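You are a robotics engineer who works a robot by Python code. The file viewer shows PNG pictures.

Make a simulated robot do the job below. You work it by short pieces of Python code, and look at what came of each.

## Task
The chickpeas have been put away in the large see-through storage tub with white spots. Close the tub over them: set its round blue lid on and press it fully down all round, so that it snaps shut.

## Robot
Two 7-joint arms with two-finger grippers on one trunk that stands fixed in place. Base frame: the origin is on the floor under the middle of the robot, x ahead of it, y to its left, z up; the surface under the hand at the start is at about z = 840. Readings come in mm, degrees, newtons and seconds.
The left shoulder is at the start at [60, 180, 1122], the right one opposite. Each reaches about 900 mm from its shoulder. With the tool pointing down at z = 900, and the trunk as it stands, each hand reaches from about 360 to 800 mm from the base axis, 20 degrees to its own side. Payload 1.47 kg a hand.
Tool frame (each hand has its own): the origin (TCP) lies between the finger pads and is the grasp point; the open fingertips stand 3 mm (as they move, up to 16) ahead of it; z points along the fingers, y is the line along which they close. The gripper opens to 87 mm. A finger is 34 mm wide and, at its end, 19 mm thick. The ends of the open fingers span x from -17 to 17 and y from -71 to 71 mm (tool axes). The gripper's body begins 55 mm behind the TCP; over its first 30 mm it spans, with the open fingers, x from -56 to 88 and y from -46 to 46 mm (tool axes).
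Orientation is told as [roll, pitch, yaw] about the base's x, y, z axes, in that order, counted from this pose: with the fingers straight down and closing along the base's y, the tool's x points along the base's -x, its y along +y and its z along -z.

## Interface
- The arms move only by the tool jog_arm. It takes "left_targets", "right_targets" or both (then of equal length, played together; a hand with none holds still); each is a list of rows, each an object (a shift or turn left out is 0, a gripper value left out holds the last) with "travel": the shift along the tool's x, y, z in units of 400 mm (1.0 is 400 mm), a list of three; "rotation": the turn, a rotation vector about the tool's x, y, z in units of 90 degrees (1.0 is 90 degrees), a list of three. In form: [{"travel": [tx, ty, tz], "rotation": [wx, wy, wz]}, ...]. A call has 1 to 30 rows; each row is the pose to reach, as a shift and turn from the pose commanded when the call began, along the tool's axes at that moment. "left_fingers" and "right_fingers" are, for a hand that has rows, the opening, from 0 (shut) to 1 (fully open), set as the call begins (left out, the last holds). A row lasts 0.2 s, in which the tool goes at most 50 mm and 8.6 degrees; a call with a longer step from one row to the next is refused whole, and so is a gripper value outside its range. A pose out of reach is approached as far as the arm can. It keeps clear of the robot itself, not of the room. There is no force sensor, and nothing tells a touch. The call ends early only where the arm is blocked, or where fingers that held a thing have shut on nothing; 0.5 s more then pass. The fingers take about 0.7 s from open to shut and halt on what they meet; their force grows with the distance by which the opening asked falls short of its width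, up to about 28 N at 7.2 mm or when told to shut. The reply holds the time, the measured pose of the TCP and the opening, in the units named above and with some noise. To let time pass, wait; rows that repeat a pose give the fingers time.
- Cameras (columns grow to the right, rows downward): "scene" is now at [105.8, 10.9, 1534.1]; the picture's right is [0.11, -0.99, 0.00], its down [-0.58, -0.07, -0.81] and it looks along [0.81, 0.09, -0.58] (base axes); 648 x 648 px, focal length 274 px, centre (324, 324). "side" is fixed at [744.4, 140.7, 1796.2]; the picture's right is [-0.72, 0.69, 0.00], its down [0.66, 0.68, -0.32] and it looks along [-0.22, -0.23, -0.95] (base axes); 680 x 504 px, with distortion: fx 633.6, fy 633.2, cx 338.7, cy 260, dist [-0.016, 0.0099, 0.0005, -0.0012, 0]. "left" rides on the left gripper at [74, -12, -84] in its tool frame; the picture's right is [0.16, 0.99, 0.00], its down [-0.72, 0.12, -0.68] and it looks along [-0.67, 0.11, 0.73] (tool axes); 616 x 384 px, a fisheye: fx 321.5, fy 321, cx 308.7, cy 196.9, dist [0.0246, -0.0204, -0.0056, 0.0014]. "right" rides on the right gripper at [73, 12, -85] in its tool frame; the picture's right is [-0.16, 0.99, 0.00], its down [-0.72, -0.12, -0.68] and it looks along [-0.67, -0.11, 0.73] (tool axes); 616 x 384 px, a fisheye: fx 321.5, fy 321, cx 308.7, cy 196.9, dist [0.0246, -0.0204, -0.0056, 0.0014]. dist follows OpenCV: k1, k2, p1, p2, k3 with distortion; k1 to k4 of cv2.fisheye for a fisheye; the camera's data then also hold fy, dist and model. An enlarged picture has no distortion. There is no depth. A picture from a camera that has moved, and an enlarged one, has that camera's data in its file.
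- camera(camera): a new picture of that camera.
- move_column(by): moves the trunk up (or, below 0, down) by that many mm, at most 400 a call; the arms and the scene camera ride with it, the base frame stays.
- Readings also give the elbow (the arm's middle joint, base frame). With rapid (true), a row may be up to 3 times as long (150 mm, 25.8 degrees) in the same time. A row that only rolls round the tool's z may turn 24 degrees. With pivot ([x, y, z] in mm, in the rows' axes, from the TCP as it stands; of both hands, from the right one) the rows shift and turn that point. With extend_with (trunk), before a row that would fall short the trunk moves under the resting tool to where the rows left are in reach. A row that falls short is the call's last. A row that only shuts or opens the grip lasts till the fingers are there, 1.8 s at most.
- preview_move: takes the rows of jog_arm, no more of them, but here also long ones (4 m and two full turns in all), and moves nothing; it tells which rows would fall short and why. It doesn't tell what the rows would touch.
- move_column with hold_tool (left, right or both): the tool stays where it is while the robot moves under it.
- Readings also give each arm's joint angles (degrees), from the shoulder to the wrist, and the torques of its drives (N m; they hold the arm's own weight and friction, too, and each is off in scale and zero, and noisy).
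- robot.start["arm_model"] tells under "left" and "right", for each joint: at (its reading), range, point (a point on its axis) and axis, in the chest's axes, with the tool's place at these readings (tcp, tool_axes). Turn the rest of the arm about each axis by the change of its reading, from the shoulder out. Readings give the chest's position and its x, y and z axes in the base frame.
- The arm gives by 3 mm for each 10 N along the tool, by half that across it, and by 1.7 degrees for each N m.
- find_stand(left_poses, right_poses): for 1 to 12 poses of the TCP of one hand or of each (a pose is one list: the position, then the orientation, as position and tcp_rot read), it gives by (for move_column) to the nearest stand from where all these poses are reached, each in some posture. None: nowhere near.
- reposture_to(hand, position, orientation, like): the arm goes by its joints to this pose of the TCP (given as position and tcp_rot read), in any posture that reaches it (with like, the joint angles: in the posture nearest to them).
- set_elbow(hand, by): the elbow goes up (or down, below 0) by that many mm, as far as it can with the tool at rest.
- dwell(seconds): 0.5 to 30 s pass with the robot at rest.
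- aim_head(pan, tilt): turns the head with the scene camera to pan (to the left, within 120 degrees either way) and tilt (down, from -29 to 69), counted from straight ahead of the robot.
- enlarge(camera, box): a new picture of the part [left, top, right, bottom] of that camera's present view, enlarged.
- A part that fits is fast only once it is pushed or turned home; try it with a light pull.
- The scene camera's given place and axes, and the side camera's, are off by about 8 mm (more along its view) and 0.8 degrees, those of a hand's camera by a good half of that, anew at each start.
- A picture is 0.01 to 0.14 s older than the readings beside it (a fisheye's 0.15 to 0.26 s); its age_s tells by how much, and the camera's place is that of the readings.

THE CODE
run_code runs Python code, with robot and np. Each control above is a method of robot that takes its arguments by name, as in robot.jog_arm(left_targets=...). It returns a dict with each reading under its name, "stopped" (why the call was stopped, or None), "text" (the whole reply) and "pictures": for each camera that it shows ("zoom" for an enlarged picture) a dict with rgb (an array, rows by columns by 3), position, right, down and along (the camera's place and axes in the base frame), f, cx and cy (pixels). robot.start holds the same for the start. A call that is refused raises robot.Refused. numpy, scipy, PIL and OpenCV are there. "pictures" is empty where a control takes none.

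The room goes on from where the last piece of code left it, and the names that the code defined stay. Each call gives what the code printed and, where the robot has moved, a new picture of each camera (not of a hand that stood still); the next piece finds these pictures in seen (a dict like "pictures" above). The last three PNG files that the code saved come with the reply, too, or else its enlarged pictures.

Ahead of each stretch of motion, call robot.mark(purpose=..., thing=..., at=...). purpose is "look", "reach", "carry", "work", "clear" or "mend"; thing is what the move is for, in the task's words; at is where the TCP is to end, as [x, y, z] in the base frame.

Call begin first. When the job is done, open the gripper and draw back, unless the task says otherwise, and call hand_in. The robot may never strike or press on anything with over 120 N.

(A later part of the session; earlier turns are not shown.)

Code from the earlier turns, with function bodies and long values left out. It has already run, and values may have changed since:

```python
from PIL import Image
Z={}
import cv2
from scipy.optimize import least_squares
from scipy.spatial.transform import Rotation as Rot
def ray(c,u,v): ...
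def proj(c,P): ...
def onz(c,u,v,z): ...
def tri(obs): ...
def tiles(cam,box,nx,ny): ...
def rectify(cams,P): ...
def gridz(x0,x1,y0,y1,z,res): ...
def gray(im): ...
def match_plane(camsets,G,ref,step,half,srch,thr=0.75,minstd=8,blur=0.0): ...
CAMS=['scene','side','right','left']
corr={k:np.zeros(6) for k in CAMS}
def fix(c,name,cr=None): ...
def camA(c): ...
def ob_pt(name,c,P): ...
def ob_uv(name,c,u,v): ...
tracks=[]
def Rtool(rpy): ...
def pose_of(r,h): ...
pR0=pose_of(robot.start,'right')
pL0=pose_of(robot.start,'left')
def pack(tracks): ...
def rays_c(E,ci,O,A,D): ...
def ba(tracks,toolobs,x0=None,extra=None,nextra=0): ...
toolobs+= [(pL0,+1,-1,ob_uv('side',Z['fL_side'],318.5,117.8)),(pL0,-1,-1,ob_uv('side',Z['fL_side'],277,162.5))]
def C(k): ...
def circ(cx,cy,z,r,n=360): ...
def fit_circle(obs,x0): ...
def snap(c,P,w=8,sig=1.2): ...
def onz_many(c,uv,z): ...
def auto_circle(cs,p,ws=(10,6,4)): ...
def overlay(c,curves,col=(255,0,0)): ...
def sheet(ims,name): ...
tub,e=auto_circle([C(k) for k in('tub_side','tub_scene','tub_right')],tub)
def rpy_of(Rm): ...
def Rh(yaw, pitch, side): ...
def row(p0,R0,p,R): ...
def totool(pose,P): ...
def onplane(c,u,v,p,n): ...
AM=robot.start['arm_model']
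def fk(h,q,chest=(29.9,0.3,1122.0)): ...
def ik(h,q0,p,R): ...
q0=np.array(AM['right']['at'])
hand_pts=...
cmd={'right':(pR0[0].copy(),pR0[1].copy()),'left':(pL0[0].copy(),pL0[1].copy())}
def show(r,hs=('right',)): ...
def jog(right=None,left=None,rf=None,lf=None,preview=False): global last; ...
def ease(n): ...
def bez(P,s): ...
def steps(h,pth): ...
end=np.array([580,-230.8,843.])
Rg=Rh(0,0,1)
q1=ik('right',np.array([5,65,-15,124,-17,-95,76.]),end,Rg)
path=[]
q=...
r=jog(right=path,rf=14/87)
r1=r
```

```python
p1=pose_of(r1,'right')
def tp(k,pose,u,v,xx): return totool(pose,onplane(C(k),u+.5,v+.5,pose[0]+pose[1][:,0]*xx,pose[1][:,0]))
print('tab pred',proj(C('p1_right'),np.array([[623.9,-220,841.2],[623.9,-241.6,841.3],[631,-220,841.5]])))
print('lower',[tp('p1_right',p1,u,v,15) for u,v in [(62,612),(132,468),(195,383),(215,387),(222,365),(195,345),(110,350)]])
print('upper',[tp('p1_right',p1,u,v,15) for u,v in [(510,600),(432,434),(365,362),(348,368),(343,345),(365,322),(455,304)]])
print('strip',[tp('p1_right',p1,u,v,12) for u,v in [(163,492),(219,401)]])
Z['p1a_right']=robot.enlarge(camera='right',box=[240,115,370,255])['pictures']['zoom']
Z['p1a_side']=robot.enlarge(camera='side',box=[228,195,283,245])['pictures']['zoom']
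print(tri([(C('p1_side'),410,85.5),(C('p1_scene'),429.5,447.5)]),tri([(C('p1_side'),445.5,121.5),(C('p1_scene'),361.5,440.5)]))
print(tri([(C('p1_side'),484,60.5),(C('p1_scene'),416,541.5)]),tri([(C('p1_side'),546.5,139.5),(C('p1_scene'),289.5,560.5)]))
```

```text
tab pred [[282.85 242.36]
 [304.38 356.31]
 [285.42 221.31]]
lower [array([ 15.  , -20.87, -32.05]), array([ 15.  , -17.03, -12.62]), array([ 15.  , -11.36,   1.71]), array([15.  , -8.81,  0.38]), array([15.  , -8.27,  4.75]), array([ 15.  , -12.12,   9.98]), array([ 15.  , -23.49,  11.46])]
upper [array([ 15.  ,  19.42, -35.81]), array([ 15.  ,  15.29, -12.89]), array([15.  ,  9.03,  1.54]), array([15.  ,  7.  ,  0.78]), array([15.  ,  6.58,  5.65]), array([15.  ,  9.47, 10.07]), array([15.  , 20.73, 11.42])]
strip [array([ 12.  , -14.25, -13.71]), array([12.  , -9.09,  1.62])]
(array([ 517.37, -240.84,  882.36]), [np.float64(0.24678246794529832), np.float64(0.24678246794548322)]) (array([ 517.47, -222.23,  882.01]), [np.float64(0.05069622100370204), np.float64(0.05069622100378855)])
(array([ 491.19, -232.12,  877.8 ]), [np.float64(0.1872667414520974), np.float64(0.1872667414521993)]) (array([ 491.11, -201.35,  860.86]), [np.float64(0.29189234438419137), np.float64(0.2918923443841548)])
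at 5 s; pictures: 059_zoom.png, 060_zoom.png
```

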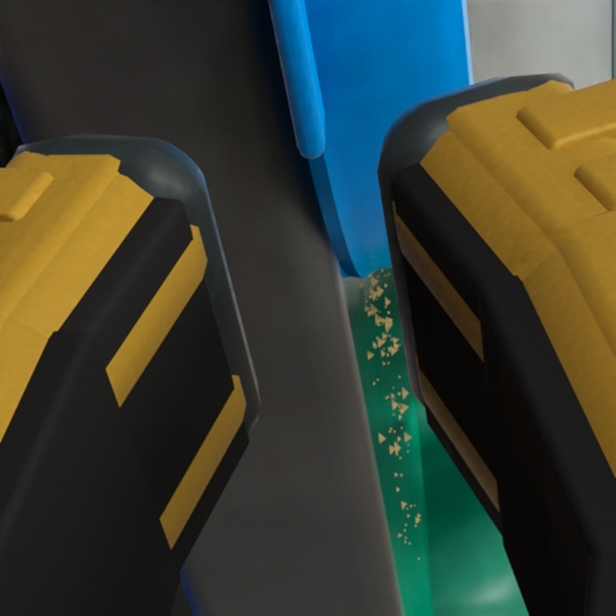

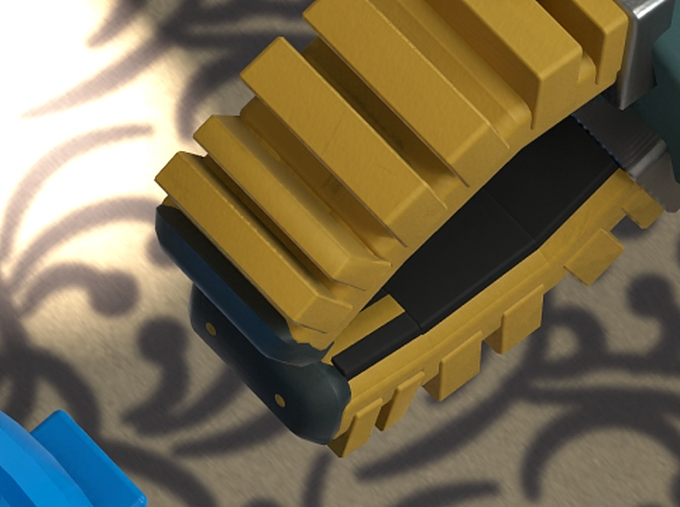

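```python
Z['p1b_scene']=robot.enlarge(camera='scene',box=[420,418,452,450])['pictures']['zoom']
Z['p1b_side']=robot.enlarge(camera='side',box=[226,210,266,250])['pictures']['zoom']
Z['p1b_right']=robot.enlarge(camera='right',box=[170,100,450,260])['pictures']['zoom']
def gridim(im,st=50):
    im=im.copy()
    for x_ in range(0,im.shape[1],st):
        for y_ in range(0,im.shape[0],st): cv2.drawMarker(im,(x_,y_),(255,255,255),cv2.MARKER_CROSS,4,1)
    return im
def bright(im,g=.6): return (255*(im/255.)**g).astype(np.uint8)
for k in ('p1b_scene','p1b_side','p1b_right'):
    Image.fromarray(cv2.resize(bright(Z[k]['rgb']),None,fx=2,fy=2,interpolation=cv2.INTER_CUBIC)).save(k+'.png')
```

```text
at 5 s; pictures: p1b_scene.png, p1b_side.png, p1b_right.png
```

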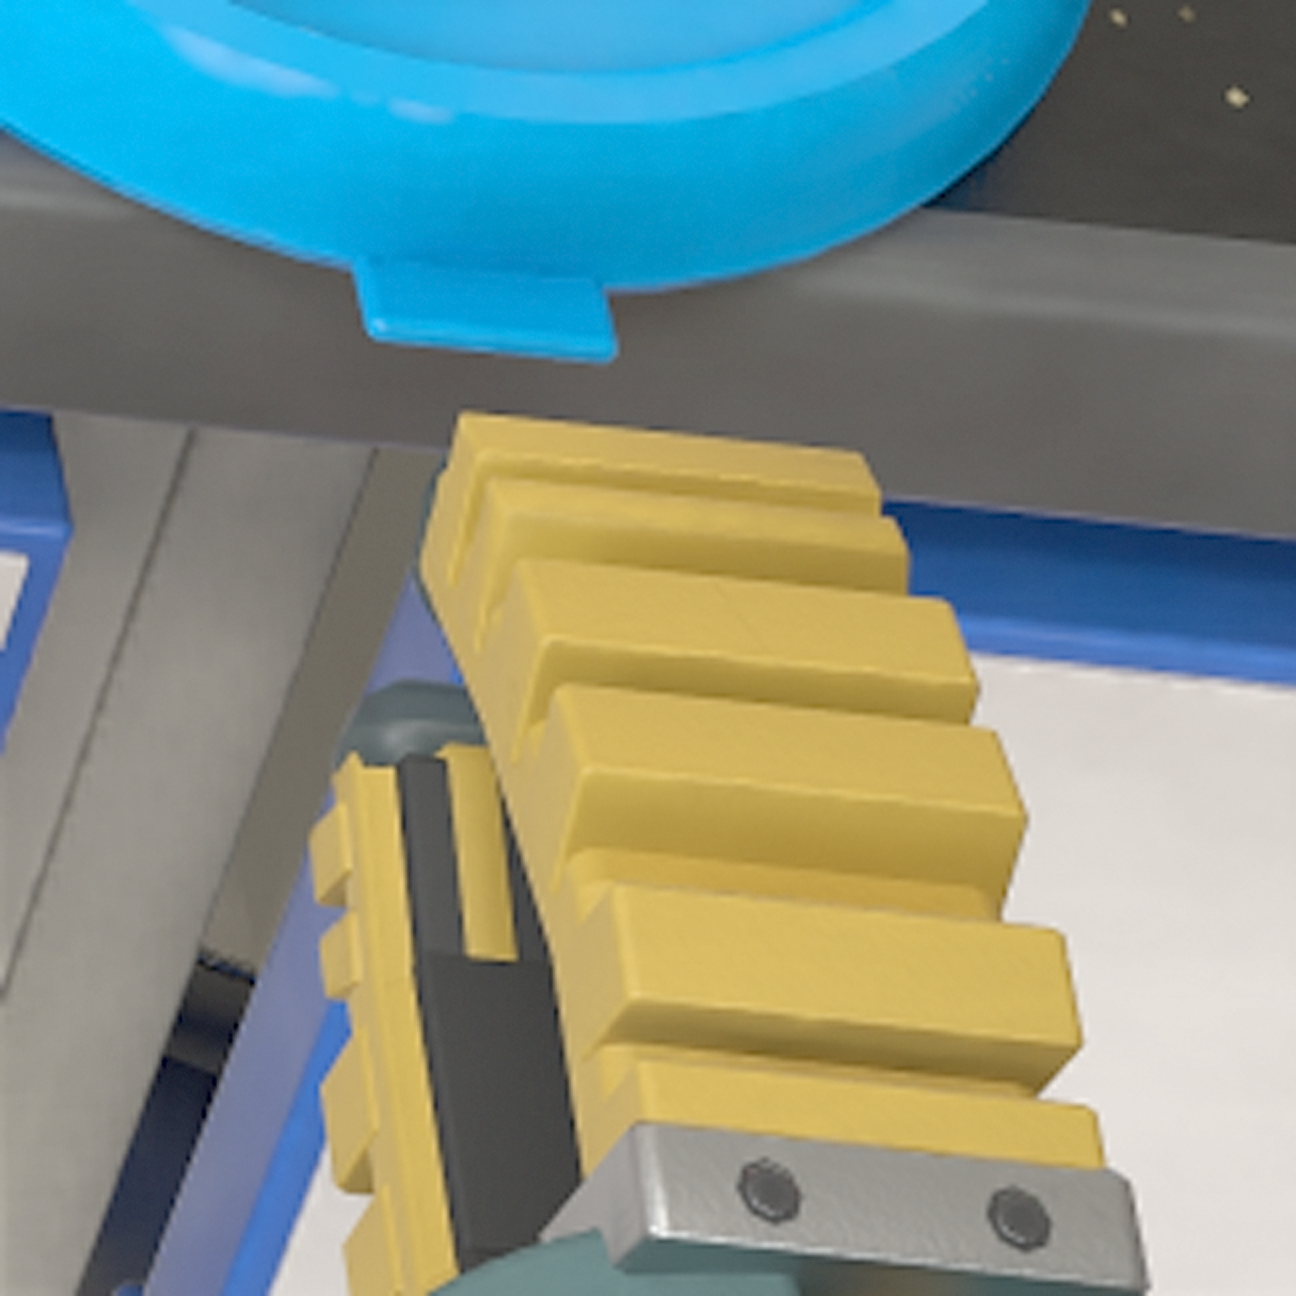

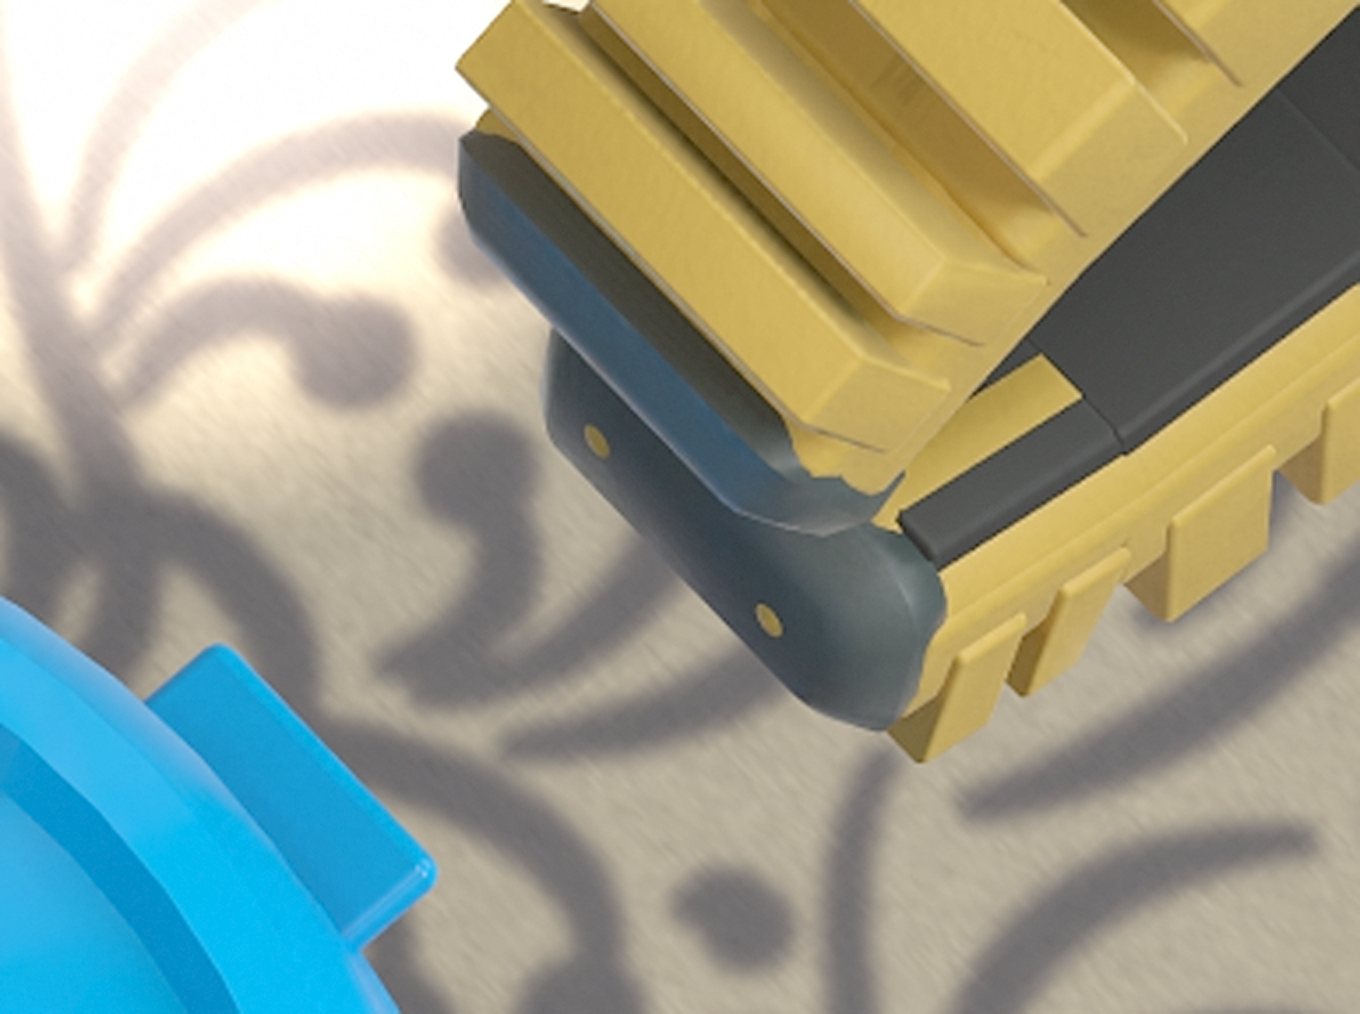

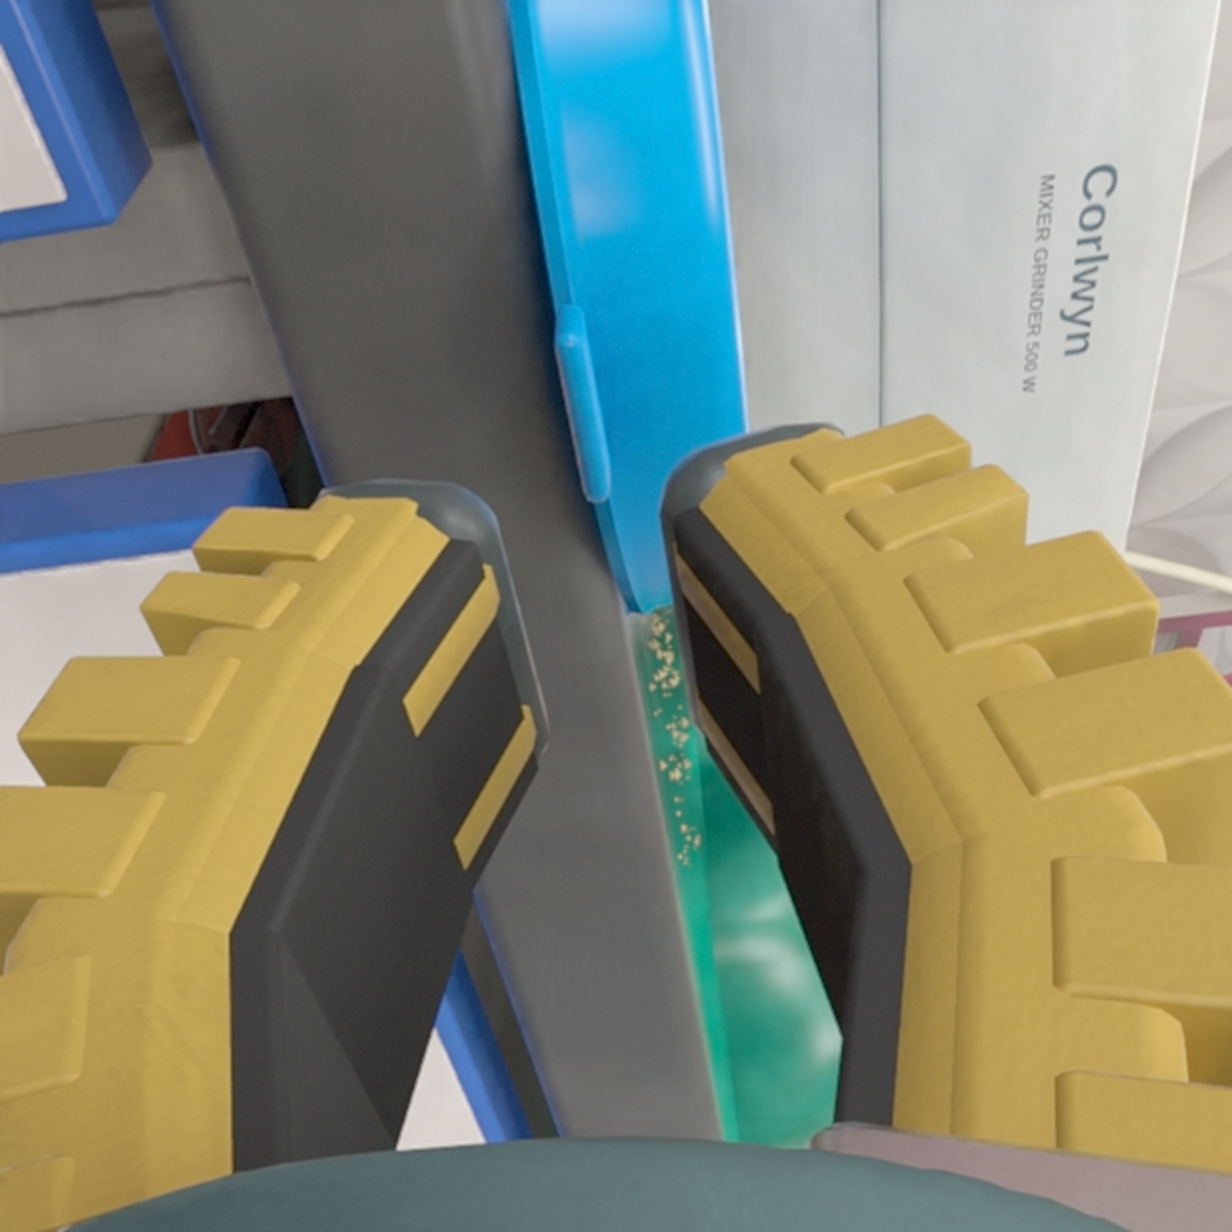

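```python
def O2(k,u,v): return ob_uv(k.split('_')[1],Z[k],(u+.5)/2,(v+.5)/2)
def O1(k,u,v): return ob_uv(k.split('_')[1],Z[k],u+.5,v+.5)
POSES={'R0':pR0,'L0':pL0,'R1':p1}
TO=[('s0','R0' if o[0] is pR0 else 'L0',o[1],o[2],o[3]) for o in toolobs]
TO+=[('s1','R1',-1,1,O1('p1_side',409.5,85)),('s1','R1',1,1,O1('p1_side',445,121)),('s1','R1',-1,1,O2('p1b_scene',1019,1217)),('s1','R1',1,1,O2('p1b_scene',770,1191))]
TO+=[('b90','R0',1,1,O1('fR_side',255,62)),('b30','R0',-1,1,O1('fR_side',76,93)),('b90','R0',1,1,O1('fR_scene',261,210.5)),('b30','R0',1,1,O1('fR_scene',367,274)),
     ('b90','L0',1,-1,O1('fL_scene',405,247)),('b30','L0',1,-1,O1('fL_scene',302,305)),
     ('b90','R1',1,1,O1('p1_side',483.5,60)),('b30','R1',1,1,O1('p1_side',546,139)),('b90','R1',1,1,O1('p1_scene',415.5,541)),('b30','R1',1,1,O1('p1_scene',289,560))]
def add3(n,sx,sy,sc,si,ri):
    for k,p in (('p1b_scene',sc),('p1b_side',si),('p1b_right',ri)):
        if p: TO.append((n,'R1',sx,sy,O2(k,*p)))
add3('stripO',1,-1,(470,957),(1083,398),(403,702)); add3('stripI',1,-1,(516,960),(1042,353),(417,735))
add3('stripI',-1,-1,None,None,(455,840)); add3('stripO',-1,-1,None,None,(466,868))
add3('stripO',1,1,None,None,(756,656)); add3('stripI',1,1,None,None,(759,692))
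add3('padtip',1,-1,(445,760),(900,516),(483,566)); add3('padside',1,-1,(397,767),(941,571),(450,539)); add3('padside',1,1,None,None,(699,506))
add3('ribOF',1,-1,(311,833),(922,762),(228,508)); add3('ribOF',1,1,(462,413),(800,426),(932,415)); add3('ribOF',-1,1,(860,454),(456,68),None)
add3('ribIF',1,-1,(345,800),(957,652),(355,515)); add3('ribIF',1,1,None,(882,450),(792,460))
tracks2=tracks[::3]+[t for t in tracks if t[0]=='counter']
tracks2+=[('free',[O1('tab_side',317,136),O1('tab_scene',402,400),O1('tab_right',243,247),O1('lid_left',2,96),O2('p1b_right',597,495)]),
          ('free',[O1('tab_side',403,226),O1('tab_scene',282,388),O1('tab_right',351,231),O1('lid_left',78,106),O2('p1b_right',568,345)])]
def ba2(tracks,TO,POSES):
    ti,ci,O,A,D=pack(tracks); typ=np.array([t for t,_ in tracks]); n=len(tracks)
    _,ci2,O_2,A2,D2=pack([('t',[o[4]]) for o in TO])
    names=sorted({o[0] for o in TO}); pn=list(POSES)
    ni=np.array([names.index(o[0]) for o in TO]); pi=np.array([pn.index(o[1]) for o in TO]); sg=np.array([[o[2],o[3],1] for o in TO])
    PP=np.array([POSES[k][0] for k in pn]);PR=np.array([POSES[k][1] for k in pn])
    own=np.array([o[4][0][0].upper()==o[1][0] and o[4][0] in('left','right') for o in TO])
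    def res(x,ret=False):
        E=x[:24].reshape(4,6); zf,zc=x[24:26]; s=x[26:26+3*len(names)].reshape(-1,3); dp=x[26+3*len(names):].reshape(-1,3)
        o,d=rays_c(E,ci,O,A,D)
        M=np.eye(3)-d[:,:,None]*d[:,None,:]
        AA=np.zeros((n,3,3));bb=np.zeros((n,3))
        np.add.at(AA,ti,M);np.add.at(bb,ti,np.einsum('nij,nj->ni',M,o))
        for t,z in (('floor',zf),('counter',zc)):
            m=typ==t;AA[m,2,2]+=1e3;bb[m,2]+=1e3*z
        P=np.linalg.solve(AA,bb[...,None])[...,0]
        v=P[ti]-o; L=np.maximum(np.linalg.norm(v,axis=1),600)
        r=np.einsum('nij,nj->ni',M,v)/L[:,None]/0.0004
        o2,d2=rays_c(E,ci2,O_2,A2,D2)
        Pt=PP[pi]+dp[pi]*(~own)[:,None]+np.einsum('nij,nj->ni',PR[pi],s[ni]*sg)
        r2=np.cross(Pt-o2,d2)/0.25
        pr=E/np.array([[5,5,8,.5,.5,.5]]*2+[[3,3,4.5,.3,.3,.3]]*2)
        if ret: return P,r,r2*.25,dict(zip(names,s)),dp
        return np.concatenate([r.ravel(),r2.ravel(),pr.ravel(),[(zf-4)/4,(zc-840.5)/4,s[names.index('b90')][0]/.1],dp.ravel()/.4])
    x0=np.r_[np.concatenate([corr[k] for k in CAMS]),3,840,np.tile([10,15,-20.],len(names)),np.zeros(3*len(pn))]
    s=least_squares(res,x0,x_scale='jac'); s=least_squares(res,s.x,loss='soft_l1',f_scale=1.5,x_scale='jac')
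    return s.x,res(s.x,True),np.sqrt(np.diag(np.linalg.inv(s.jac.T@s.jac)))
x,(P,rr,r2,TP,dp),sd=ba2(tracks2,TO,POSES)
print(x[:24].reshape(4,6),x[24:26],sd[24:26],rr.std(),np.sort(np.linalg.norm(r2,axis=1))[-6:],dp)
for k,v in TP.items(): print(k,v)
print('tab',P[-2:])
corr_old=dict(corr)
for i,k in enumerate(CAMS): corr[k]=x[6*i:6*i+6]
zc=x[25]
tub,e=auto_circle([C(k) for k in('tub_side','tub_scene','tub_right')],tub,(14,8,4));print(tub,e)
li,f=fit_circle({'lid_side':[(163,250),(497,230),(335,89),(325,405)],'lid_scene':[(147,260),(380,441),(270,166)],'lid_right':[(120,345),(305,194),(483,335),(295,507)]},[700,-230,860,60])
li,e=auto_circle([C(k) for k in('lid_side','lid_scene','lid_right')],li,(4,3));print(li,e)
```

```text
[[-9.36  3.65  5.52  0.71 -0.21 -0.24]
 [ 1.65 -2.56  0.48 -0.13 -0.02 -0.41]
 [ 1.3  -2.08  0.42  0.01  0.22 -0.03]
 [-3.19  4.28  0.97  0.72 -0.11  0.3 ]] [  6.05 840.72] [1.44 0.29] 0.17574586730852498 [0.4  0.4  0.44 0.45 0.49 1.05] [[-0.32  0.17 -0.67]
 [-0.14  0.3   0.03]
 [-0.21  0.02 -0.38]]
b30 [ 30.17  18.04 -89.36]
b90 [ -0.1   35.71 -89.28]
padside [14.29 10.52  4.82]
padtip [10.75  8.34  4.67]
ribIF [16.52 18.43  6.63]
ribOF [16.24 30.67 11.26]
s0 [  9.33  37.79 -71.06]
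s1 [  9.27  39.41 -63.22]
stripI [  6.53  13.68 -10.35]
stripO [ 10.42  13.76 -10.38]
tab [[ 623.48 -239.9   841.77]
 [ 623.3  -219.23  841.65]]
[701.81 160.16 981.63  63.63] 0.3510640143158703
[ 699.46 -229.69  860.78   61.36] 0.08446582362792299
at 5 s; pictures: none, as the robot has not moved
```

```python
def line_yz(k,pose,u,v,sy=1):
    o,d=ray(C(k),u,v);o=totool(pose,o);d=d@pose[1]
    o=np.array([o[2],o[1]*sy]);d=np.array([d[2],d[1]*sy]);return o,d/np.linalg.norm(d)
zy=lambda p:np.array([p[2],p[1]])
o1=zy(TP['padtip']);u1=o1-zy(TP['stripO']);u1/=np.linalg.norm(u1);n1=np.array([-u1[1],u1[0]]);B1=np.stack([u1,n1],1)
loc={k:(zy(TP[k])-o1)@B1 for k in('ribOF','ribIF','padside','stripO')};print(loc,np.degrees(np.arctan2(u1[1],u1[0])))
op={}
for nm,a,b in [('padside',(322,467),(265,92)),('step',(467,386),(230,160)),('ribIF',(293,432),(329,95)),('ribOF',(208,362),(447,121))]:
    op[nm]=totool(pR0,tri([(C('f3_scene'),*a),(C('f1_right'),*b)])[0]);print(nm,op[nm])
def f(p):
    B=np.array([[np.cos(p[2]),-np.sin(p[2])],[np.sin(p[2]),np.cos(p[2])]])
    return np.concatenate([p[:2]+B@loc[k]-zy(op[k]) for k in('ribOF','ribIF','padside')])
s=least_squares(f,[0,55,.6]);print(s.x,np.degrees(s.x[2]),s.fun)
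o0=s.x[:2];a0=s.x[2];B0=np.array([[np.cos(a0),-np.sin(a0)],[np.sin(a0),np.cos(a0)]])
L=[]
for k,u,v,sy in [('p1b_right',525/2,640/2,-1),('p1b_right',675/2,620/2,1),('p1b_scene',440/2,682/2,-1),('p1b_side',680/2,578/2,-1),('p1b_side',620/2,396/2,1)]:
    o,d=line_yz(k,p1,u,v,sy);L.append(((o-o1)@B1,d@B1,k))
for k,ps,u,v,sy in [('f3_scene',pR0,165,366,1),('fR_side',pR0,420,428,1),('fL_scene',pL0,570,490,-1),('fL_scene',pL0,130,495,1),('fR_scene',pR0,478,470,-1)]:
    o,d=line_yz(k,ps,u,v,sy);L.append(((o-o0)@B0,d@B0,k))
im=np.full((700,700,3),255,np.uint8);S=20
px=lambda p:(int(400+p[0]*S),int(550-p[1]*S))
for g in range(-20,30,5):
    cv2.line(im,px((g,-20)),px((g,40)),(220,220,220));cv2.line(im,px((-30,g)),px((30,g)),(220,220,220))
for o,d,k in L:
    c=o+d*((np.array([4,4])-o)@d);cv2.line(im,px(c-40*d),px(c+40*d),(255,0,0) if k[0]=='p' else (0,0,255))
    nn=np.array([d[1],-d[0]]); 
    if (c-np.array([-2,8]))@nn<0: nn=-nn
    print(k,'normal angle',round(np.degrees(np.arctan2(nn[1],nn[0]))),'support',round(c@nn,2))
for p in list(loc.values())+[np.zeros(2)]: cv2.circle(im,px(p),4,(0,0,0),-1)
# silhouettes of bodies of revolution -> (r,z) hyperbolas
def prof(im,k,pts,cen,px,col):
    for u,v in pts:
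        o,d=ray(C(k),u,v);t0=-((o[:2]-cen)@d[:2])/(d[:2]@d[:2]);t=t0+np.linspace(-150,150,600)[:,None]
        Q=o+t*d;rr=np.linalg.norm(Q[:,:2]-cen,axis=1)
        cv2.polylines(im,[np.array([px((a,b)) for a,b in zip(rr,Q[:,2])])],False,col)
        Q=o+t0*d;print(k,(u,v),'r',round(np.linalg.norm(Q[:2]-cen),1),'z',round(Q[2],1))
im2=np.full((700,400,3),255,np.uint8)
prof(im2,'tub_scene',[(153,208),(155,240),(163,290),(175,345),(195,430),(507,205),(507,240),(502,300),(496,370),(487,470)],tub[:2],lambda p:(int((p[0]-50)*16),int((990-p[1])*4.5)),(255,0,0))
sheet([im,im2],'a.png')
print('edge',[onz(C('lid_side'),u,v,zc-5) for u,v in [(328,0),(680,373)]])
cz=C('p1b_right')
cur=[circ(li[0],li[1],z,r_,720) for z,r_ in((zc,70),(zc+2,70),(li[2],66),(li[2]-4,68.5))]
cur=[c_[(c_-cz['position'])@cz['along']>30] for c_ in cur]
Image.fromarray(overlay(cz,[c_[::4] for c_ in cur])).save('b.png')
Z['rim_scene']=robot.enlarge(camera='scene',box=[273,342,328,397])['pictures']['zoom']
Image.fromarray(cv2.resize(bright(Z['rim_scene']['rgb'],.8),None,fx=1.6,fy=1.6)).save('c.png')
```

```text
{'ribOF': array([-1.36, 23.24]), 'ribIF': array([-1.58, 10.16]), 'padside': array([-0.6,  2.1]), 'stripO': array([-16.,  -0.])} -19.783595296408784
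padside [14.58 58.96 -0.25]
step [ 15.96  48.32 -15.1 ]
ribIF [17.01 64.44 -6.57]
ribOF [ 16.17  75.36 -14.44]
[ 1.22 57.74  0.67] 38.61672134353583 [ 0.09 -0.3   0.22  0.26 -0.31  0.04]
p1b_right normal angle -58 support 1.81
p1b_right normal angle -74 support 1.22
p1b_scene normal angle -15 support 5.94
p1b_side normal angle 28 support 12.62
p1b_side normal angle 11 support 9.82
f3_scene normal angle 21 support 11.45
fR_side normal angle 24 support 11.66
fL_scene normal angle 29 support 12.93
fL_scene normal angle -92 support -2.87
fR_scene normal angle -84 support -0.82
tub_scene (153, 208) r 63.9 z 986.8
tub_scene (155, 240) r 64.6 z 971.4
tub_scene (163, 290) r 63.9 z 946.2
tub_scene (175, 345) r 62.0 z 916.9
tub_scene (195, 430) r 58.4 z 869.1
tub_scene (507, 205) r 64.7 z 975.6
tub_scene (507, 240) r 64.6 z 958.1
tub_scene (502, 300) r 62.7 z 927.0
tub_scene (496, 370) r 60.2 z 889.0
tub_scene (487, 470) r 56.3 z 831.2
edge [array([ 635.83, -317.12,  835.72]), array([ 636.43, -111.16,  835.72])]
at 5 s; pictures: a.png, b.png, c.png
```

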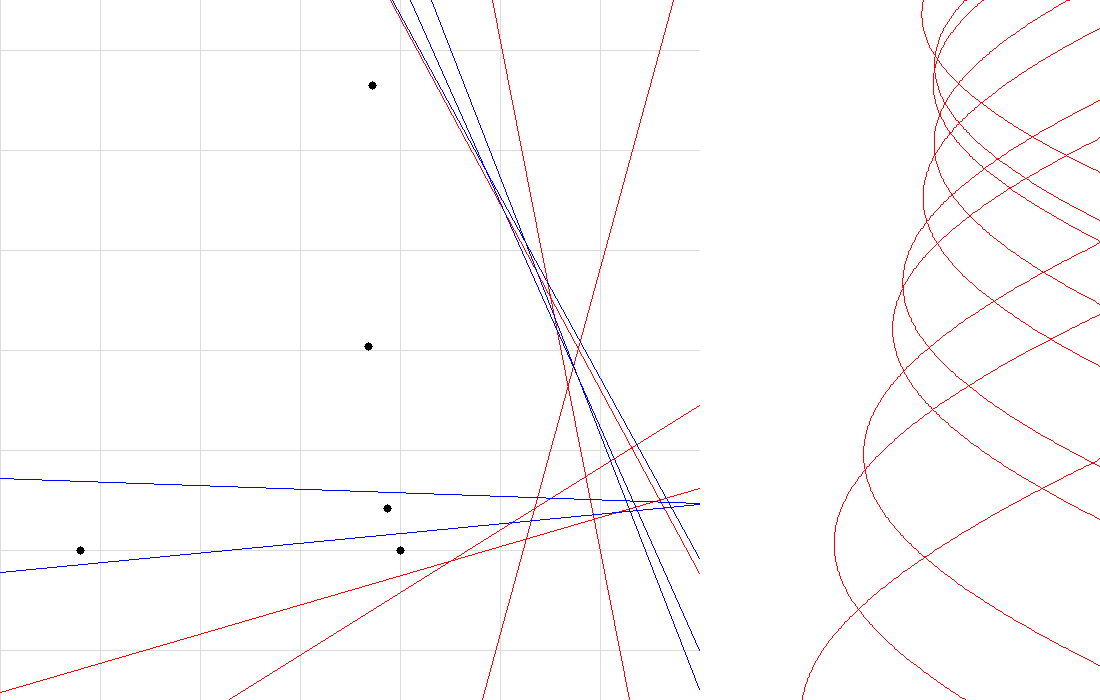

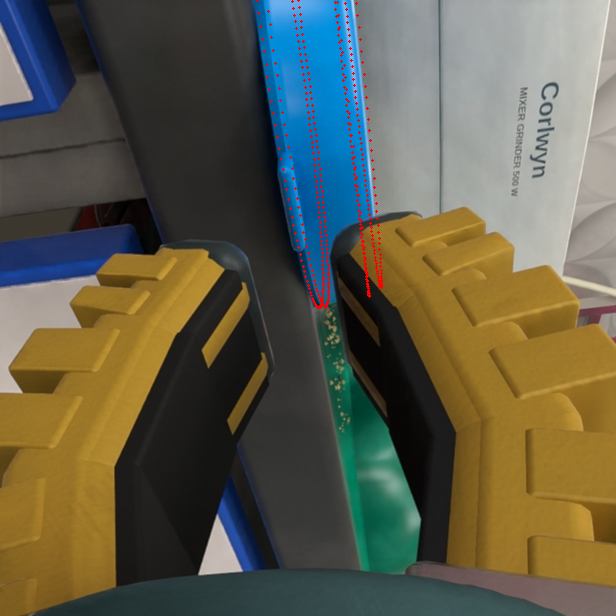

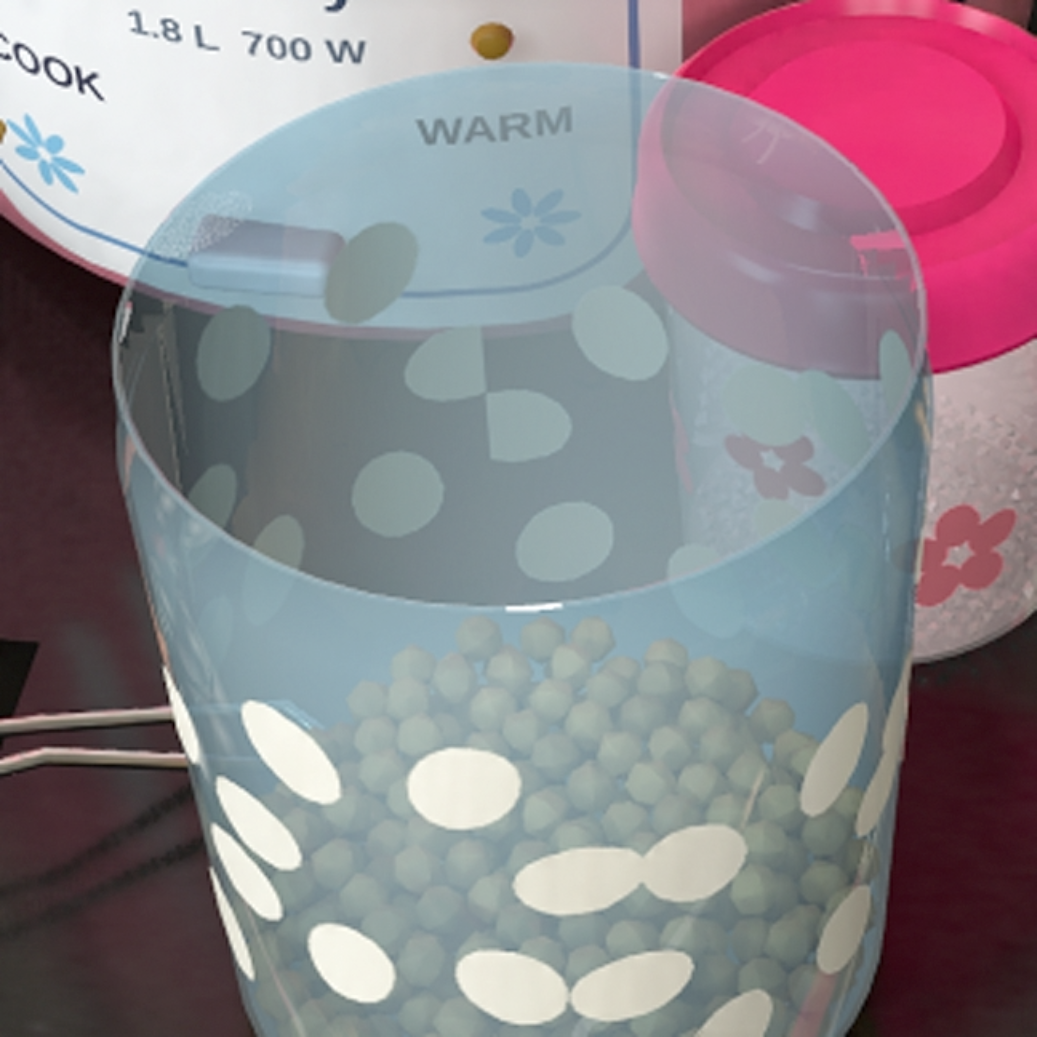

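```python
TH=12.0
pg=np.array([622.7,-230.1,852.5])
p0=cmd['right'][0].copy()
path=[]
for s in ease(8):
    k=min(1,s/0.62);k=k*k*(3-2*k)
    path.append((np.array([p0[0]+(pg[0]-p0[0])*s,p0[1]+(pg[1]-p0[1])*k,p0[2]+(pg[2]-p0[2])*k]),Rh(0,-TH*k,1)))
print(steps('right',path),[p.round(1) for p,_ in path])
robot.mark(purpose='reach',thing='round blue lid',at=[float(v) for v in pg])
r=jog(right=path,rf=33/87);show(r)
p2=pose_of(r,'right')
Z['p2_right']=robot.enlarge(camera='right',box=[210,70,410,240])['pictures']['zoom']
Z['p2_side']=robot.enlarge(camera='side',box=[190,205,270,275])['pictures']['zoom']
Z['p2_scene']=robot.enlarge(camera='scene',box=[405,395,455,445])['pictures']['zoom']
```

```text
(np.float64(7.6687387979876105), np.float64(4.112378831150381)) [array([ 583.1, -230.8,  843.4]), array([ 588.1, -230.6,  845.1]), array([ 594.4, -230.4,  848.4]), array([ 601.4, -230.2,  851.6]), array([ 608.3, -230.1,  852.5]), array([ 614.6, -230.1,  852.5]), array([ 619.6, -230.1,  852.5]), array([ 622.7, -230.1,  852.5])]
t 6.9 stopped None chest [29.9, 0.7, 1122.6]
right [622.3, -229.2, 852.1] [78.1, -0.1, -90.1] w 35.2 q [23.8, 62.8, 5.8, 114.7, -16.1, -74.8, 65.3] tau [-6.94, -27.37, 4.18, -1.89, -0.83, -0.65, 0.06]
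at 7 s; pictures: scene, right, side, 066_zoom.png, 067_zoom.png, 068_zoom.png
```

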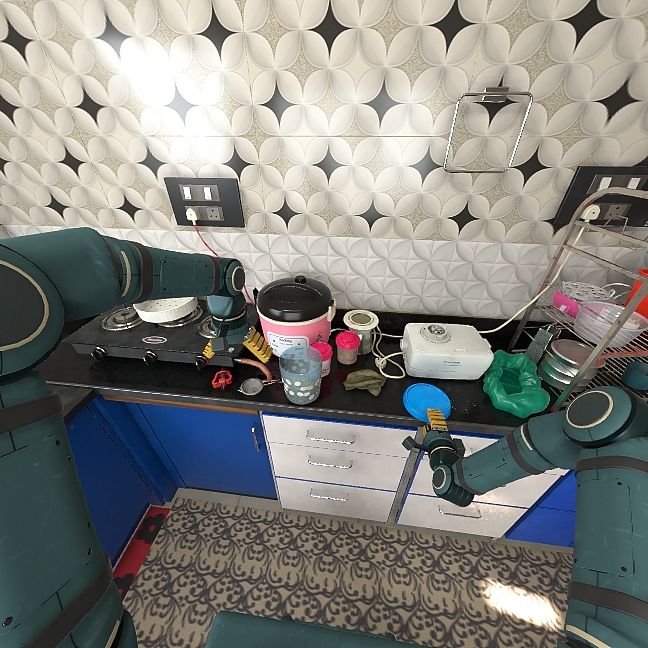

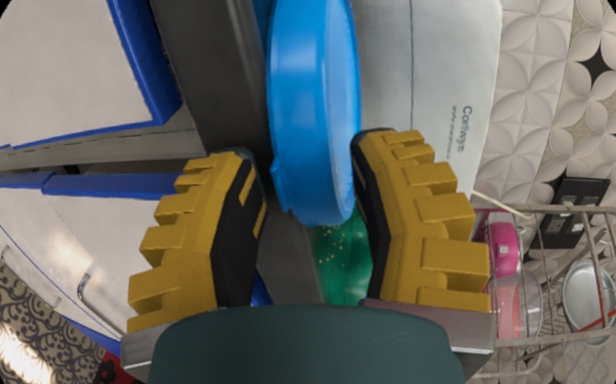

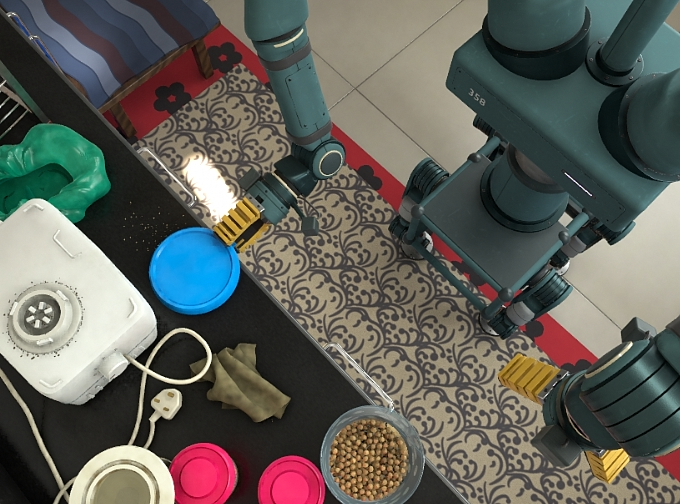

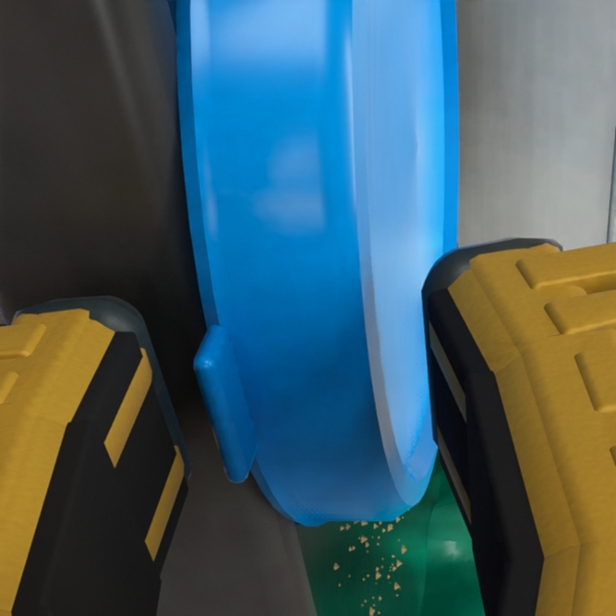

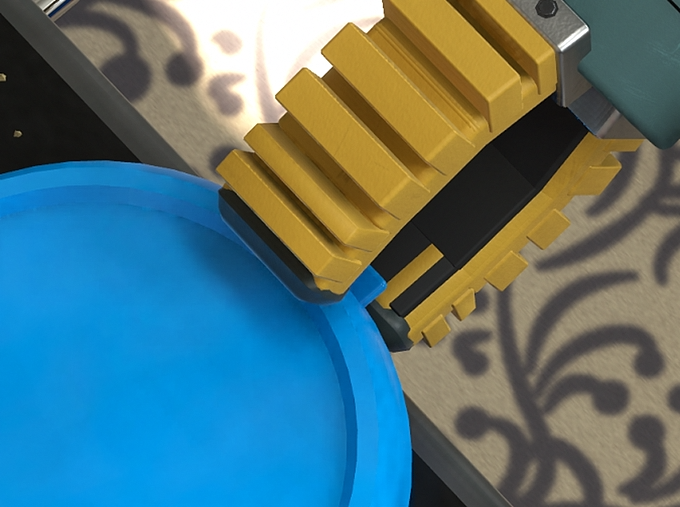

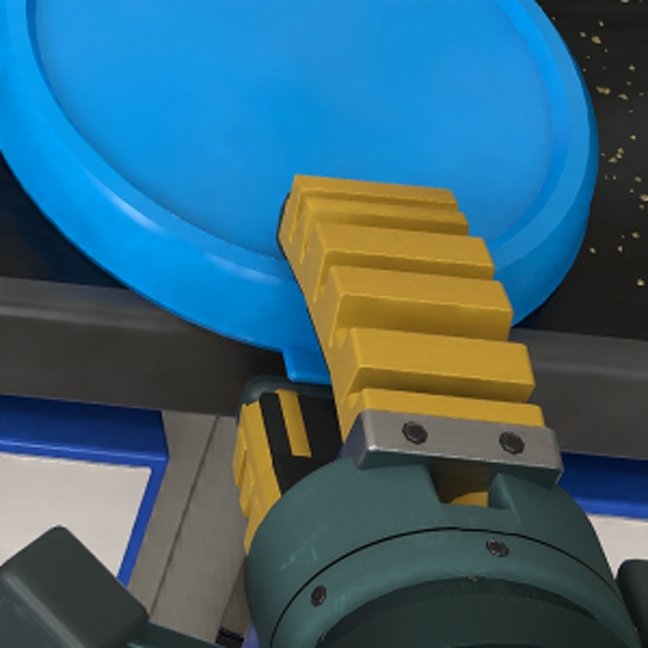

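```python
def T3(*o): return tri([(C(k),u+.5,v+.5) for k,u,v in o])
a,e=T3(('p2_right',140,348),('p2_side',391,304),('p2_scene',277,392));print('lower padtip',a,e,'r',li[0]-a[0],totool(p2,a))
b,e=T3(('p2_right',104,443),('p2_side',444,256),('p2_scene',293,455));print('lower strip',b,e,totool(p2,b))
c_,e=T3(('p2_side',317,277),('p2_scene',295,175));print('upper ribOF',c_,e,totool(p2,c_))
print('upper padside',tp('p2_right',p2,447,289,14.29),'lower padside',tp('p2_right',p2,115,332,14.29))
for n,(u,v),sx in (('b90',(497,548),1),('b30',(319,595),1)):
    print(n,proj(C('p2_scene'),p2[0]+p2[1]@TP[n]),(u,v))
print('tab pred',proj(C('p2_right'),P[-2:]))
cz=C('p2_right')
cur=[circ(li[0],li[1],z,r_,720) for z,r_ in((zc,70),(li[2],66),(li[2],61.4))]
cur=[c_[(c_-cz['position'])@cz['along']>30] for c_ in cur]
Image.fromarray(overlay(cz,[c_[::4] for c_ in cur])).save('b.png')
```

```text
lower padtip [ 624.24 -218.02  834.38] [np.float64(0.37431457231741244), np.float64(0.30735962749666185), np.float64(0.10758701987534391)] r 75.21214652173182 [ 11.21 -16.92   5.53]
lower strip [ 608.04 -218.35  835.36] [np.float64(0.6913360571763514), np.float64(0.6398184062826944), np.float64(0.27425794341828413)] [ 10.86 -19.31 -10.52]
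upper ribOF [ 638.57 -212.36  890.73] [np.float64(0.2895052093072026), np.float64(0.28950520930705015)] [16.81 41.17  7.92]
upper padside [14.29 20.71  4.32] lower padside [ 14.29 -18.91   4.48]
b90 [[494.57 542.13]] (497, 548)
b30 [[317.4  594.12]] (319, 595)
tab pred [[232.28 476.31]
 [195.37 358.39]]
at 7 s; pictures: b.png
```

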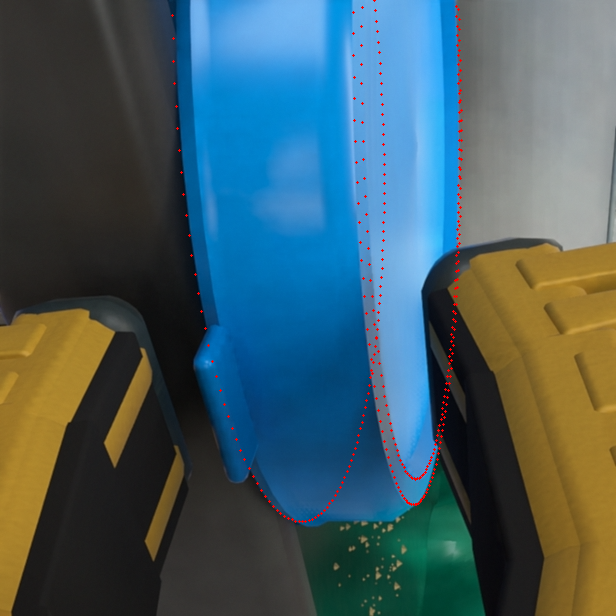

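```python
pg=pg+[1.6,-0.3,0.7];Rg=Rh(0,-TH,1)
robot.mark(purpose='reach',thing='round blue lid',at=[float(v) for v in pg])
r=jog(right=[(pg,Rg)]);show(r)
r=jog(right=[(pg,Rg)],rf=15/87);show(r)
p3=pose_of(r,'right')
Z['p3_right']=robot.enlarge(camera='right',box=[210,70,410,240])['pictures']['zoom']
Z['p3_side']=robot.enlarge(camera='side',box=[135,210,275,320])['pictures']['zoom']
Z['p3_scene']=robot.enlarge(camera='scene',box=[395,375,465,445])['pictures']['zoom']
```

```text
t 7.5 stopped None chest [29.9, 0.6, 1122.6]
right [624.8, -229.8, 853.9] [78.2, -0.1, -90.1] w 35.2 q [23.7, 62.6, 5.8, 114.3, -15.9, -74.4, 65.4] tau [-7.59, -27.5, 5.16, -1.71, -0.67, -0.69, 0.02]
t 8.4 stopped None chest [29.9, 0.6, 1122.6]
right [624.1, -229.5, 853.0] [78.0, -0.1, -90.1] w 18.0 q [23.7, 62.5, 5.8, 114.5, -15.9, -74.2, 65.3] tau [-8.49, -29.72, 5.51, -2.36, -0.8, -1.07, 0.02]
at 8 s; pictures: scene, right, side, 072_zoom.png, 073_zoom.png, 074_zoom.png
```

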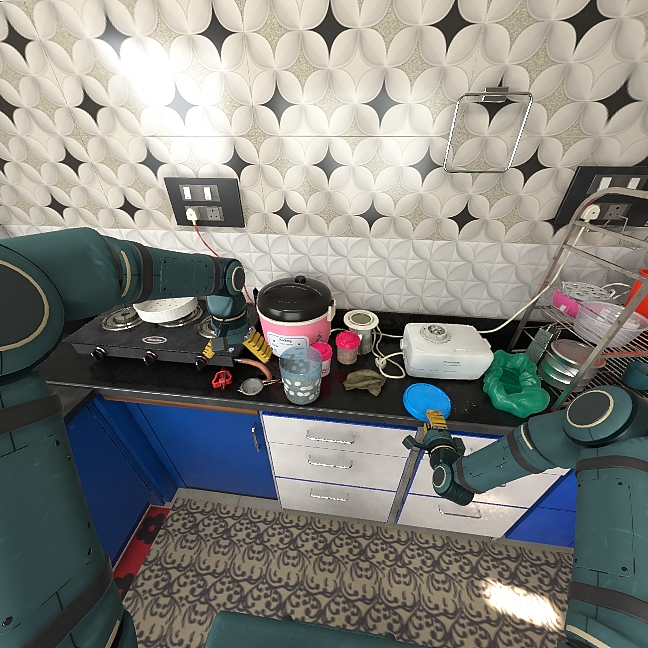

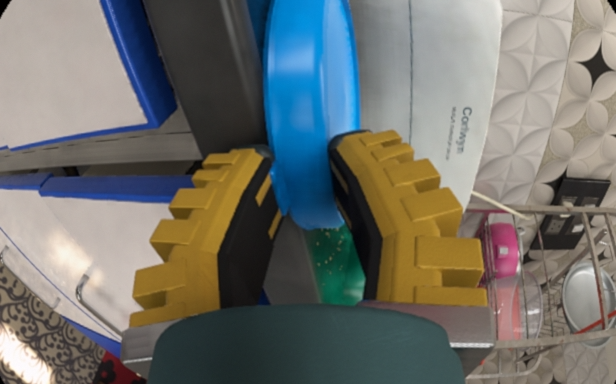

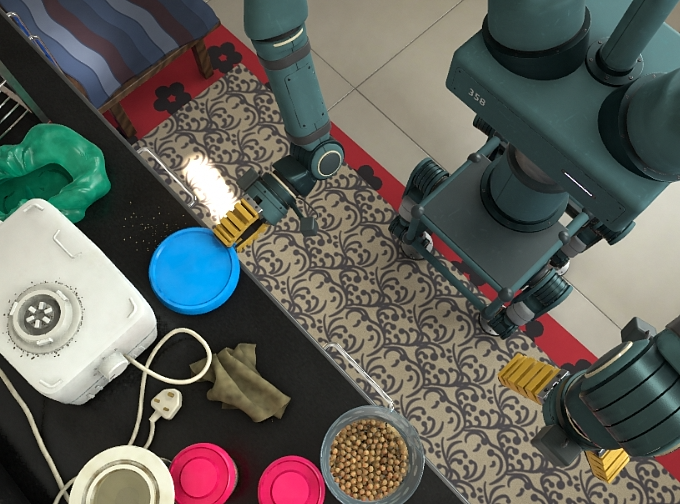

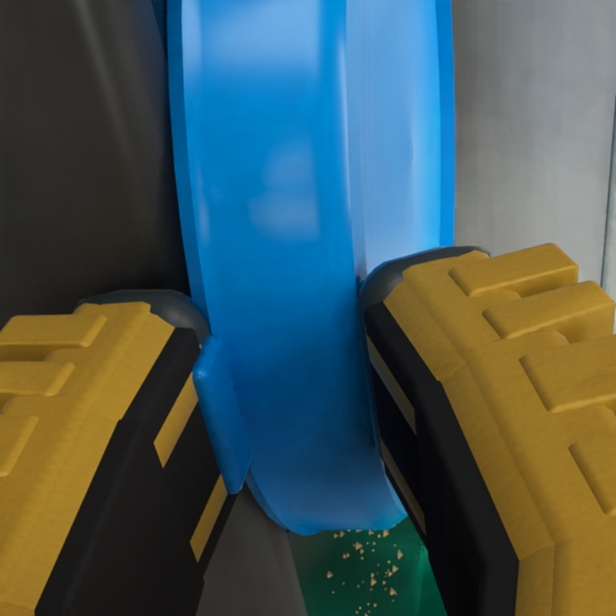

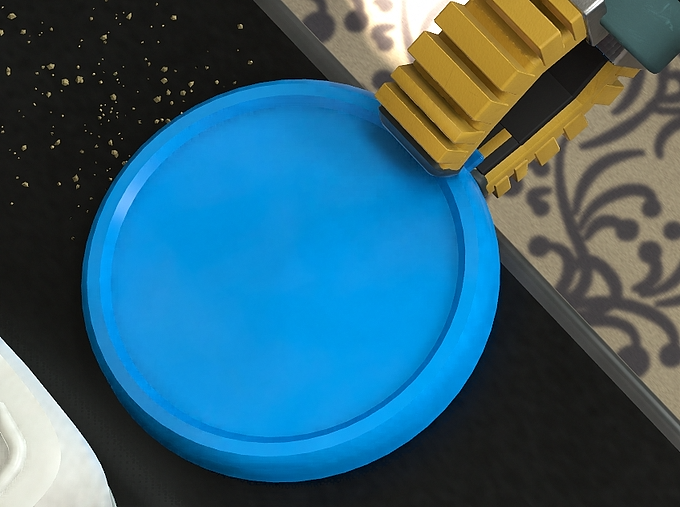

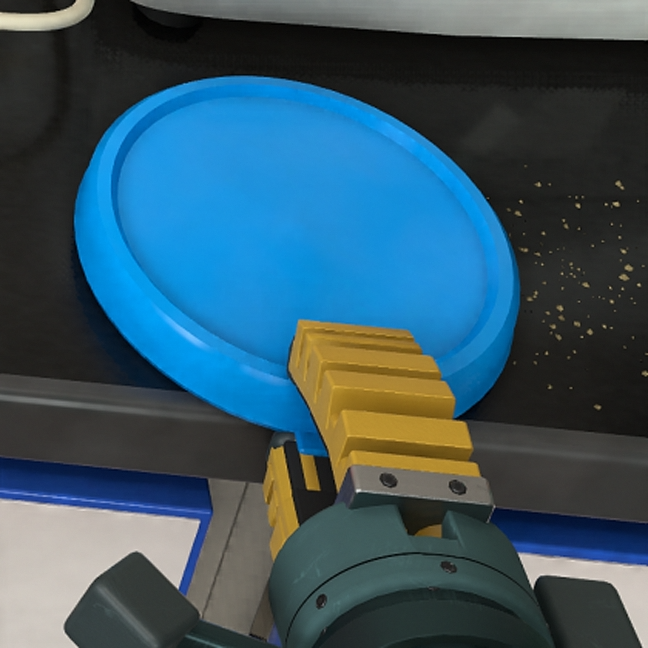

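```python
RI=61.36
def lid_frame(p): return Rot.from_rotvec(np.radians([p[3],p[4],0])).as_matrix()
def lid_circ(p,r_,dz,n=360): return circ(0,0,dz,r_,n)@lid_frame(p).T+p[:3]
def fit_lid(cs,p,ws=(8,5,3),prior=None):
    p=np.array(p,float)
    for w in ws:
        E=[]
        for c in cs:
            e=snap(c,lid_circ(p,RI,0),w)
            im=c['rgb'].astype(int);blue=((im[...,2]-im[...,0])>60).astype(np.uint8);blue=cv2.erode(blue,np.ones((5,5),np.uint8))
            E.append(e[blue[e[:,1].astype(int),e[:,0].astype(int)]>0])
        def f(p):
            n=lid_frame(p)[:,2];out=[]
            for c,uv in zip(cs,E):
                d=((uv[:,0]-c['cx'])/c['f'])[:,None]*c['right']+((uv[:,1]-c['cy'])/c['f'])[:,None]*c['down']+c['along']
                Q=c['position']+d*(((p[:3]-c['position'])@n)/(d@n))[:,None]
                out.append(np.linalg.norm(Q-p[:3],axis=1)-RI)
            return np.concatenate(out)
        s=least_squares(f,p,loss='cauchy',f_scale=.25);p=s.x
    return p,np.median(abs(s.fun)),[len(e) for e in E]
print(fit_lid([C('lid_side'),C('lid_scene')],[*li[:3],0,0],(4,3)))
l3=fit_lid([C('p3_side'),C('p3_scene')],[*li[:3],0,0],(4,3));print(l3)
for n,(u,v),xx in (('upper padside',(382,301),14.29),('lower padside',(175,327),14.29),('lower strip',(153,442),10.42),('upper strip',(414,408),10.42)):
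    t=tp('p3_right',p3,u,v,xx);w=p3[0]+p3[1]@t;print(n,t,'r',round(li[0]-w[0],1),'h',round(w[2]-zc,1))
Z['p3a_right']=robot.enlarge(camera='right',box=[240,120,370,240])['pictures']['zoom']
Image.fromarray(cv2.resize(bright(Z['p3a_right']['rgb'],.7),None,fx=1.7,fy=1.7)).save('c.png')
```

```text
(array([ 699.44, -229.65,  860.84,   -0.04,   -0.04]), np.float64(0.08208178438295022), [360, 359])
(array([ 699.78, -229.76,  861.02,   -0.09,    0.22]), np.float64(0.06459646756891502), [327, 313])
upper padside [14.29 13.15  4.6 ] r 68.1 h 24.2
lower padside [ 14.29 -11.35   4.88] r 72.9 h 0.1
lower strip [ 10.42 -13.16 -10.63] r 88.5 h 1.6
upper strip [ 10.42  15.22 -10.15] r 82.1 h 29.3
at 8 s; pictures: c.png
```

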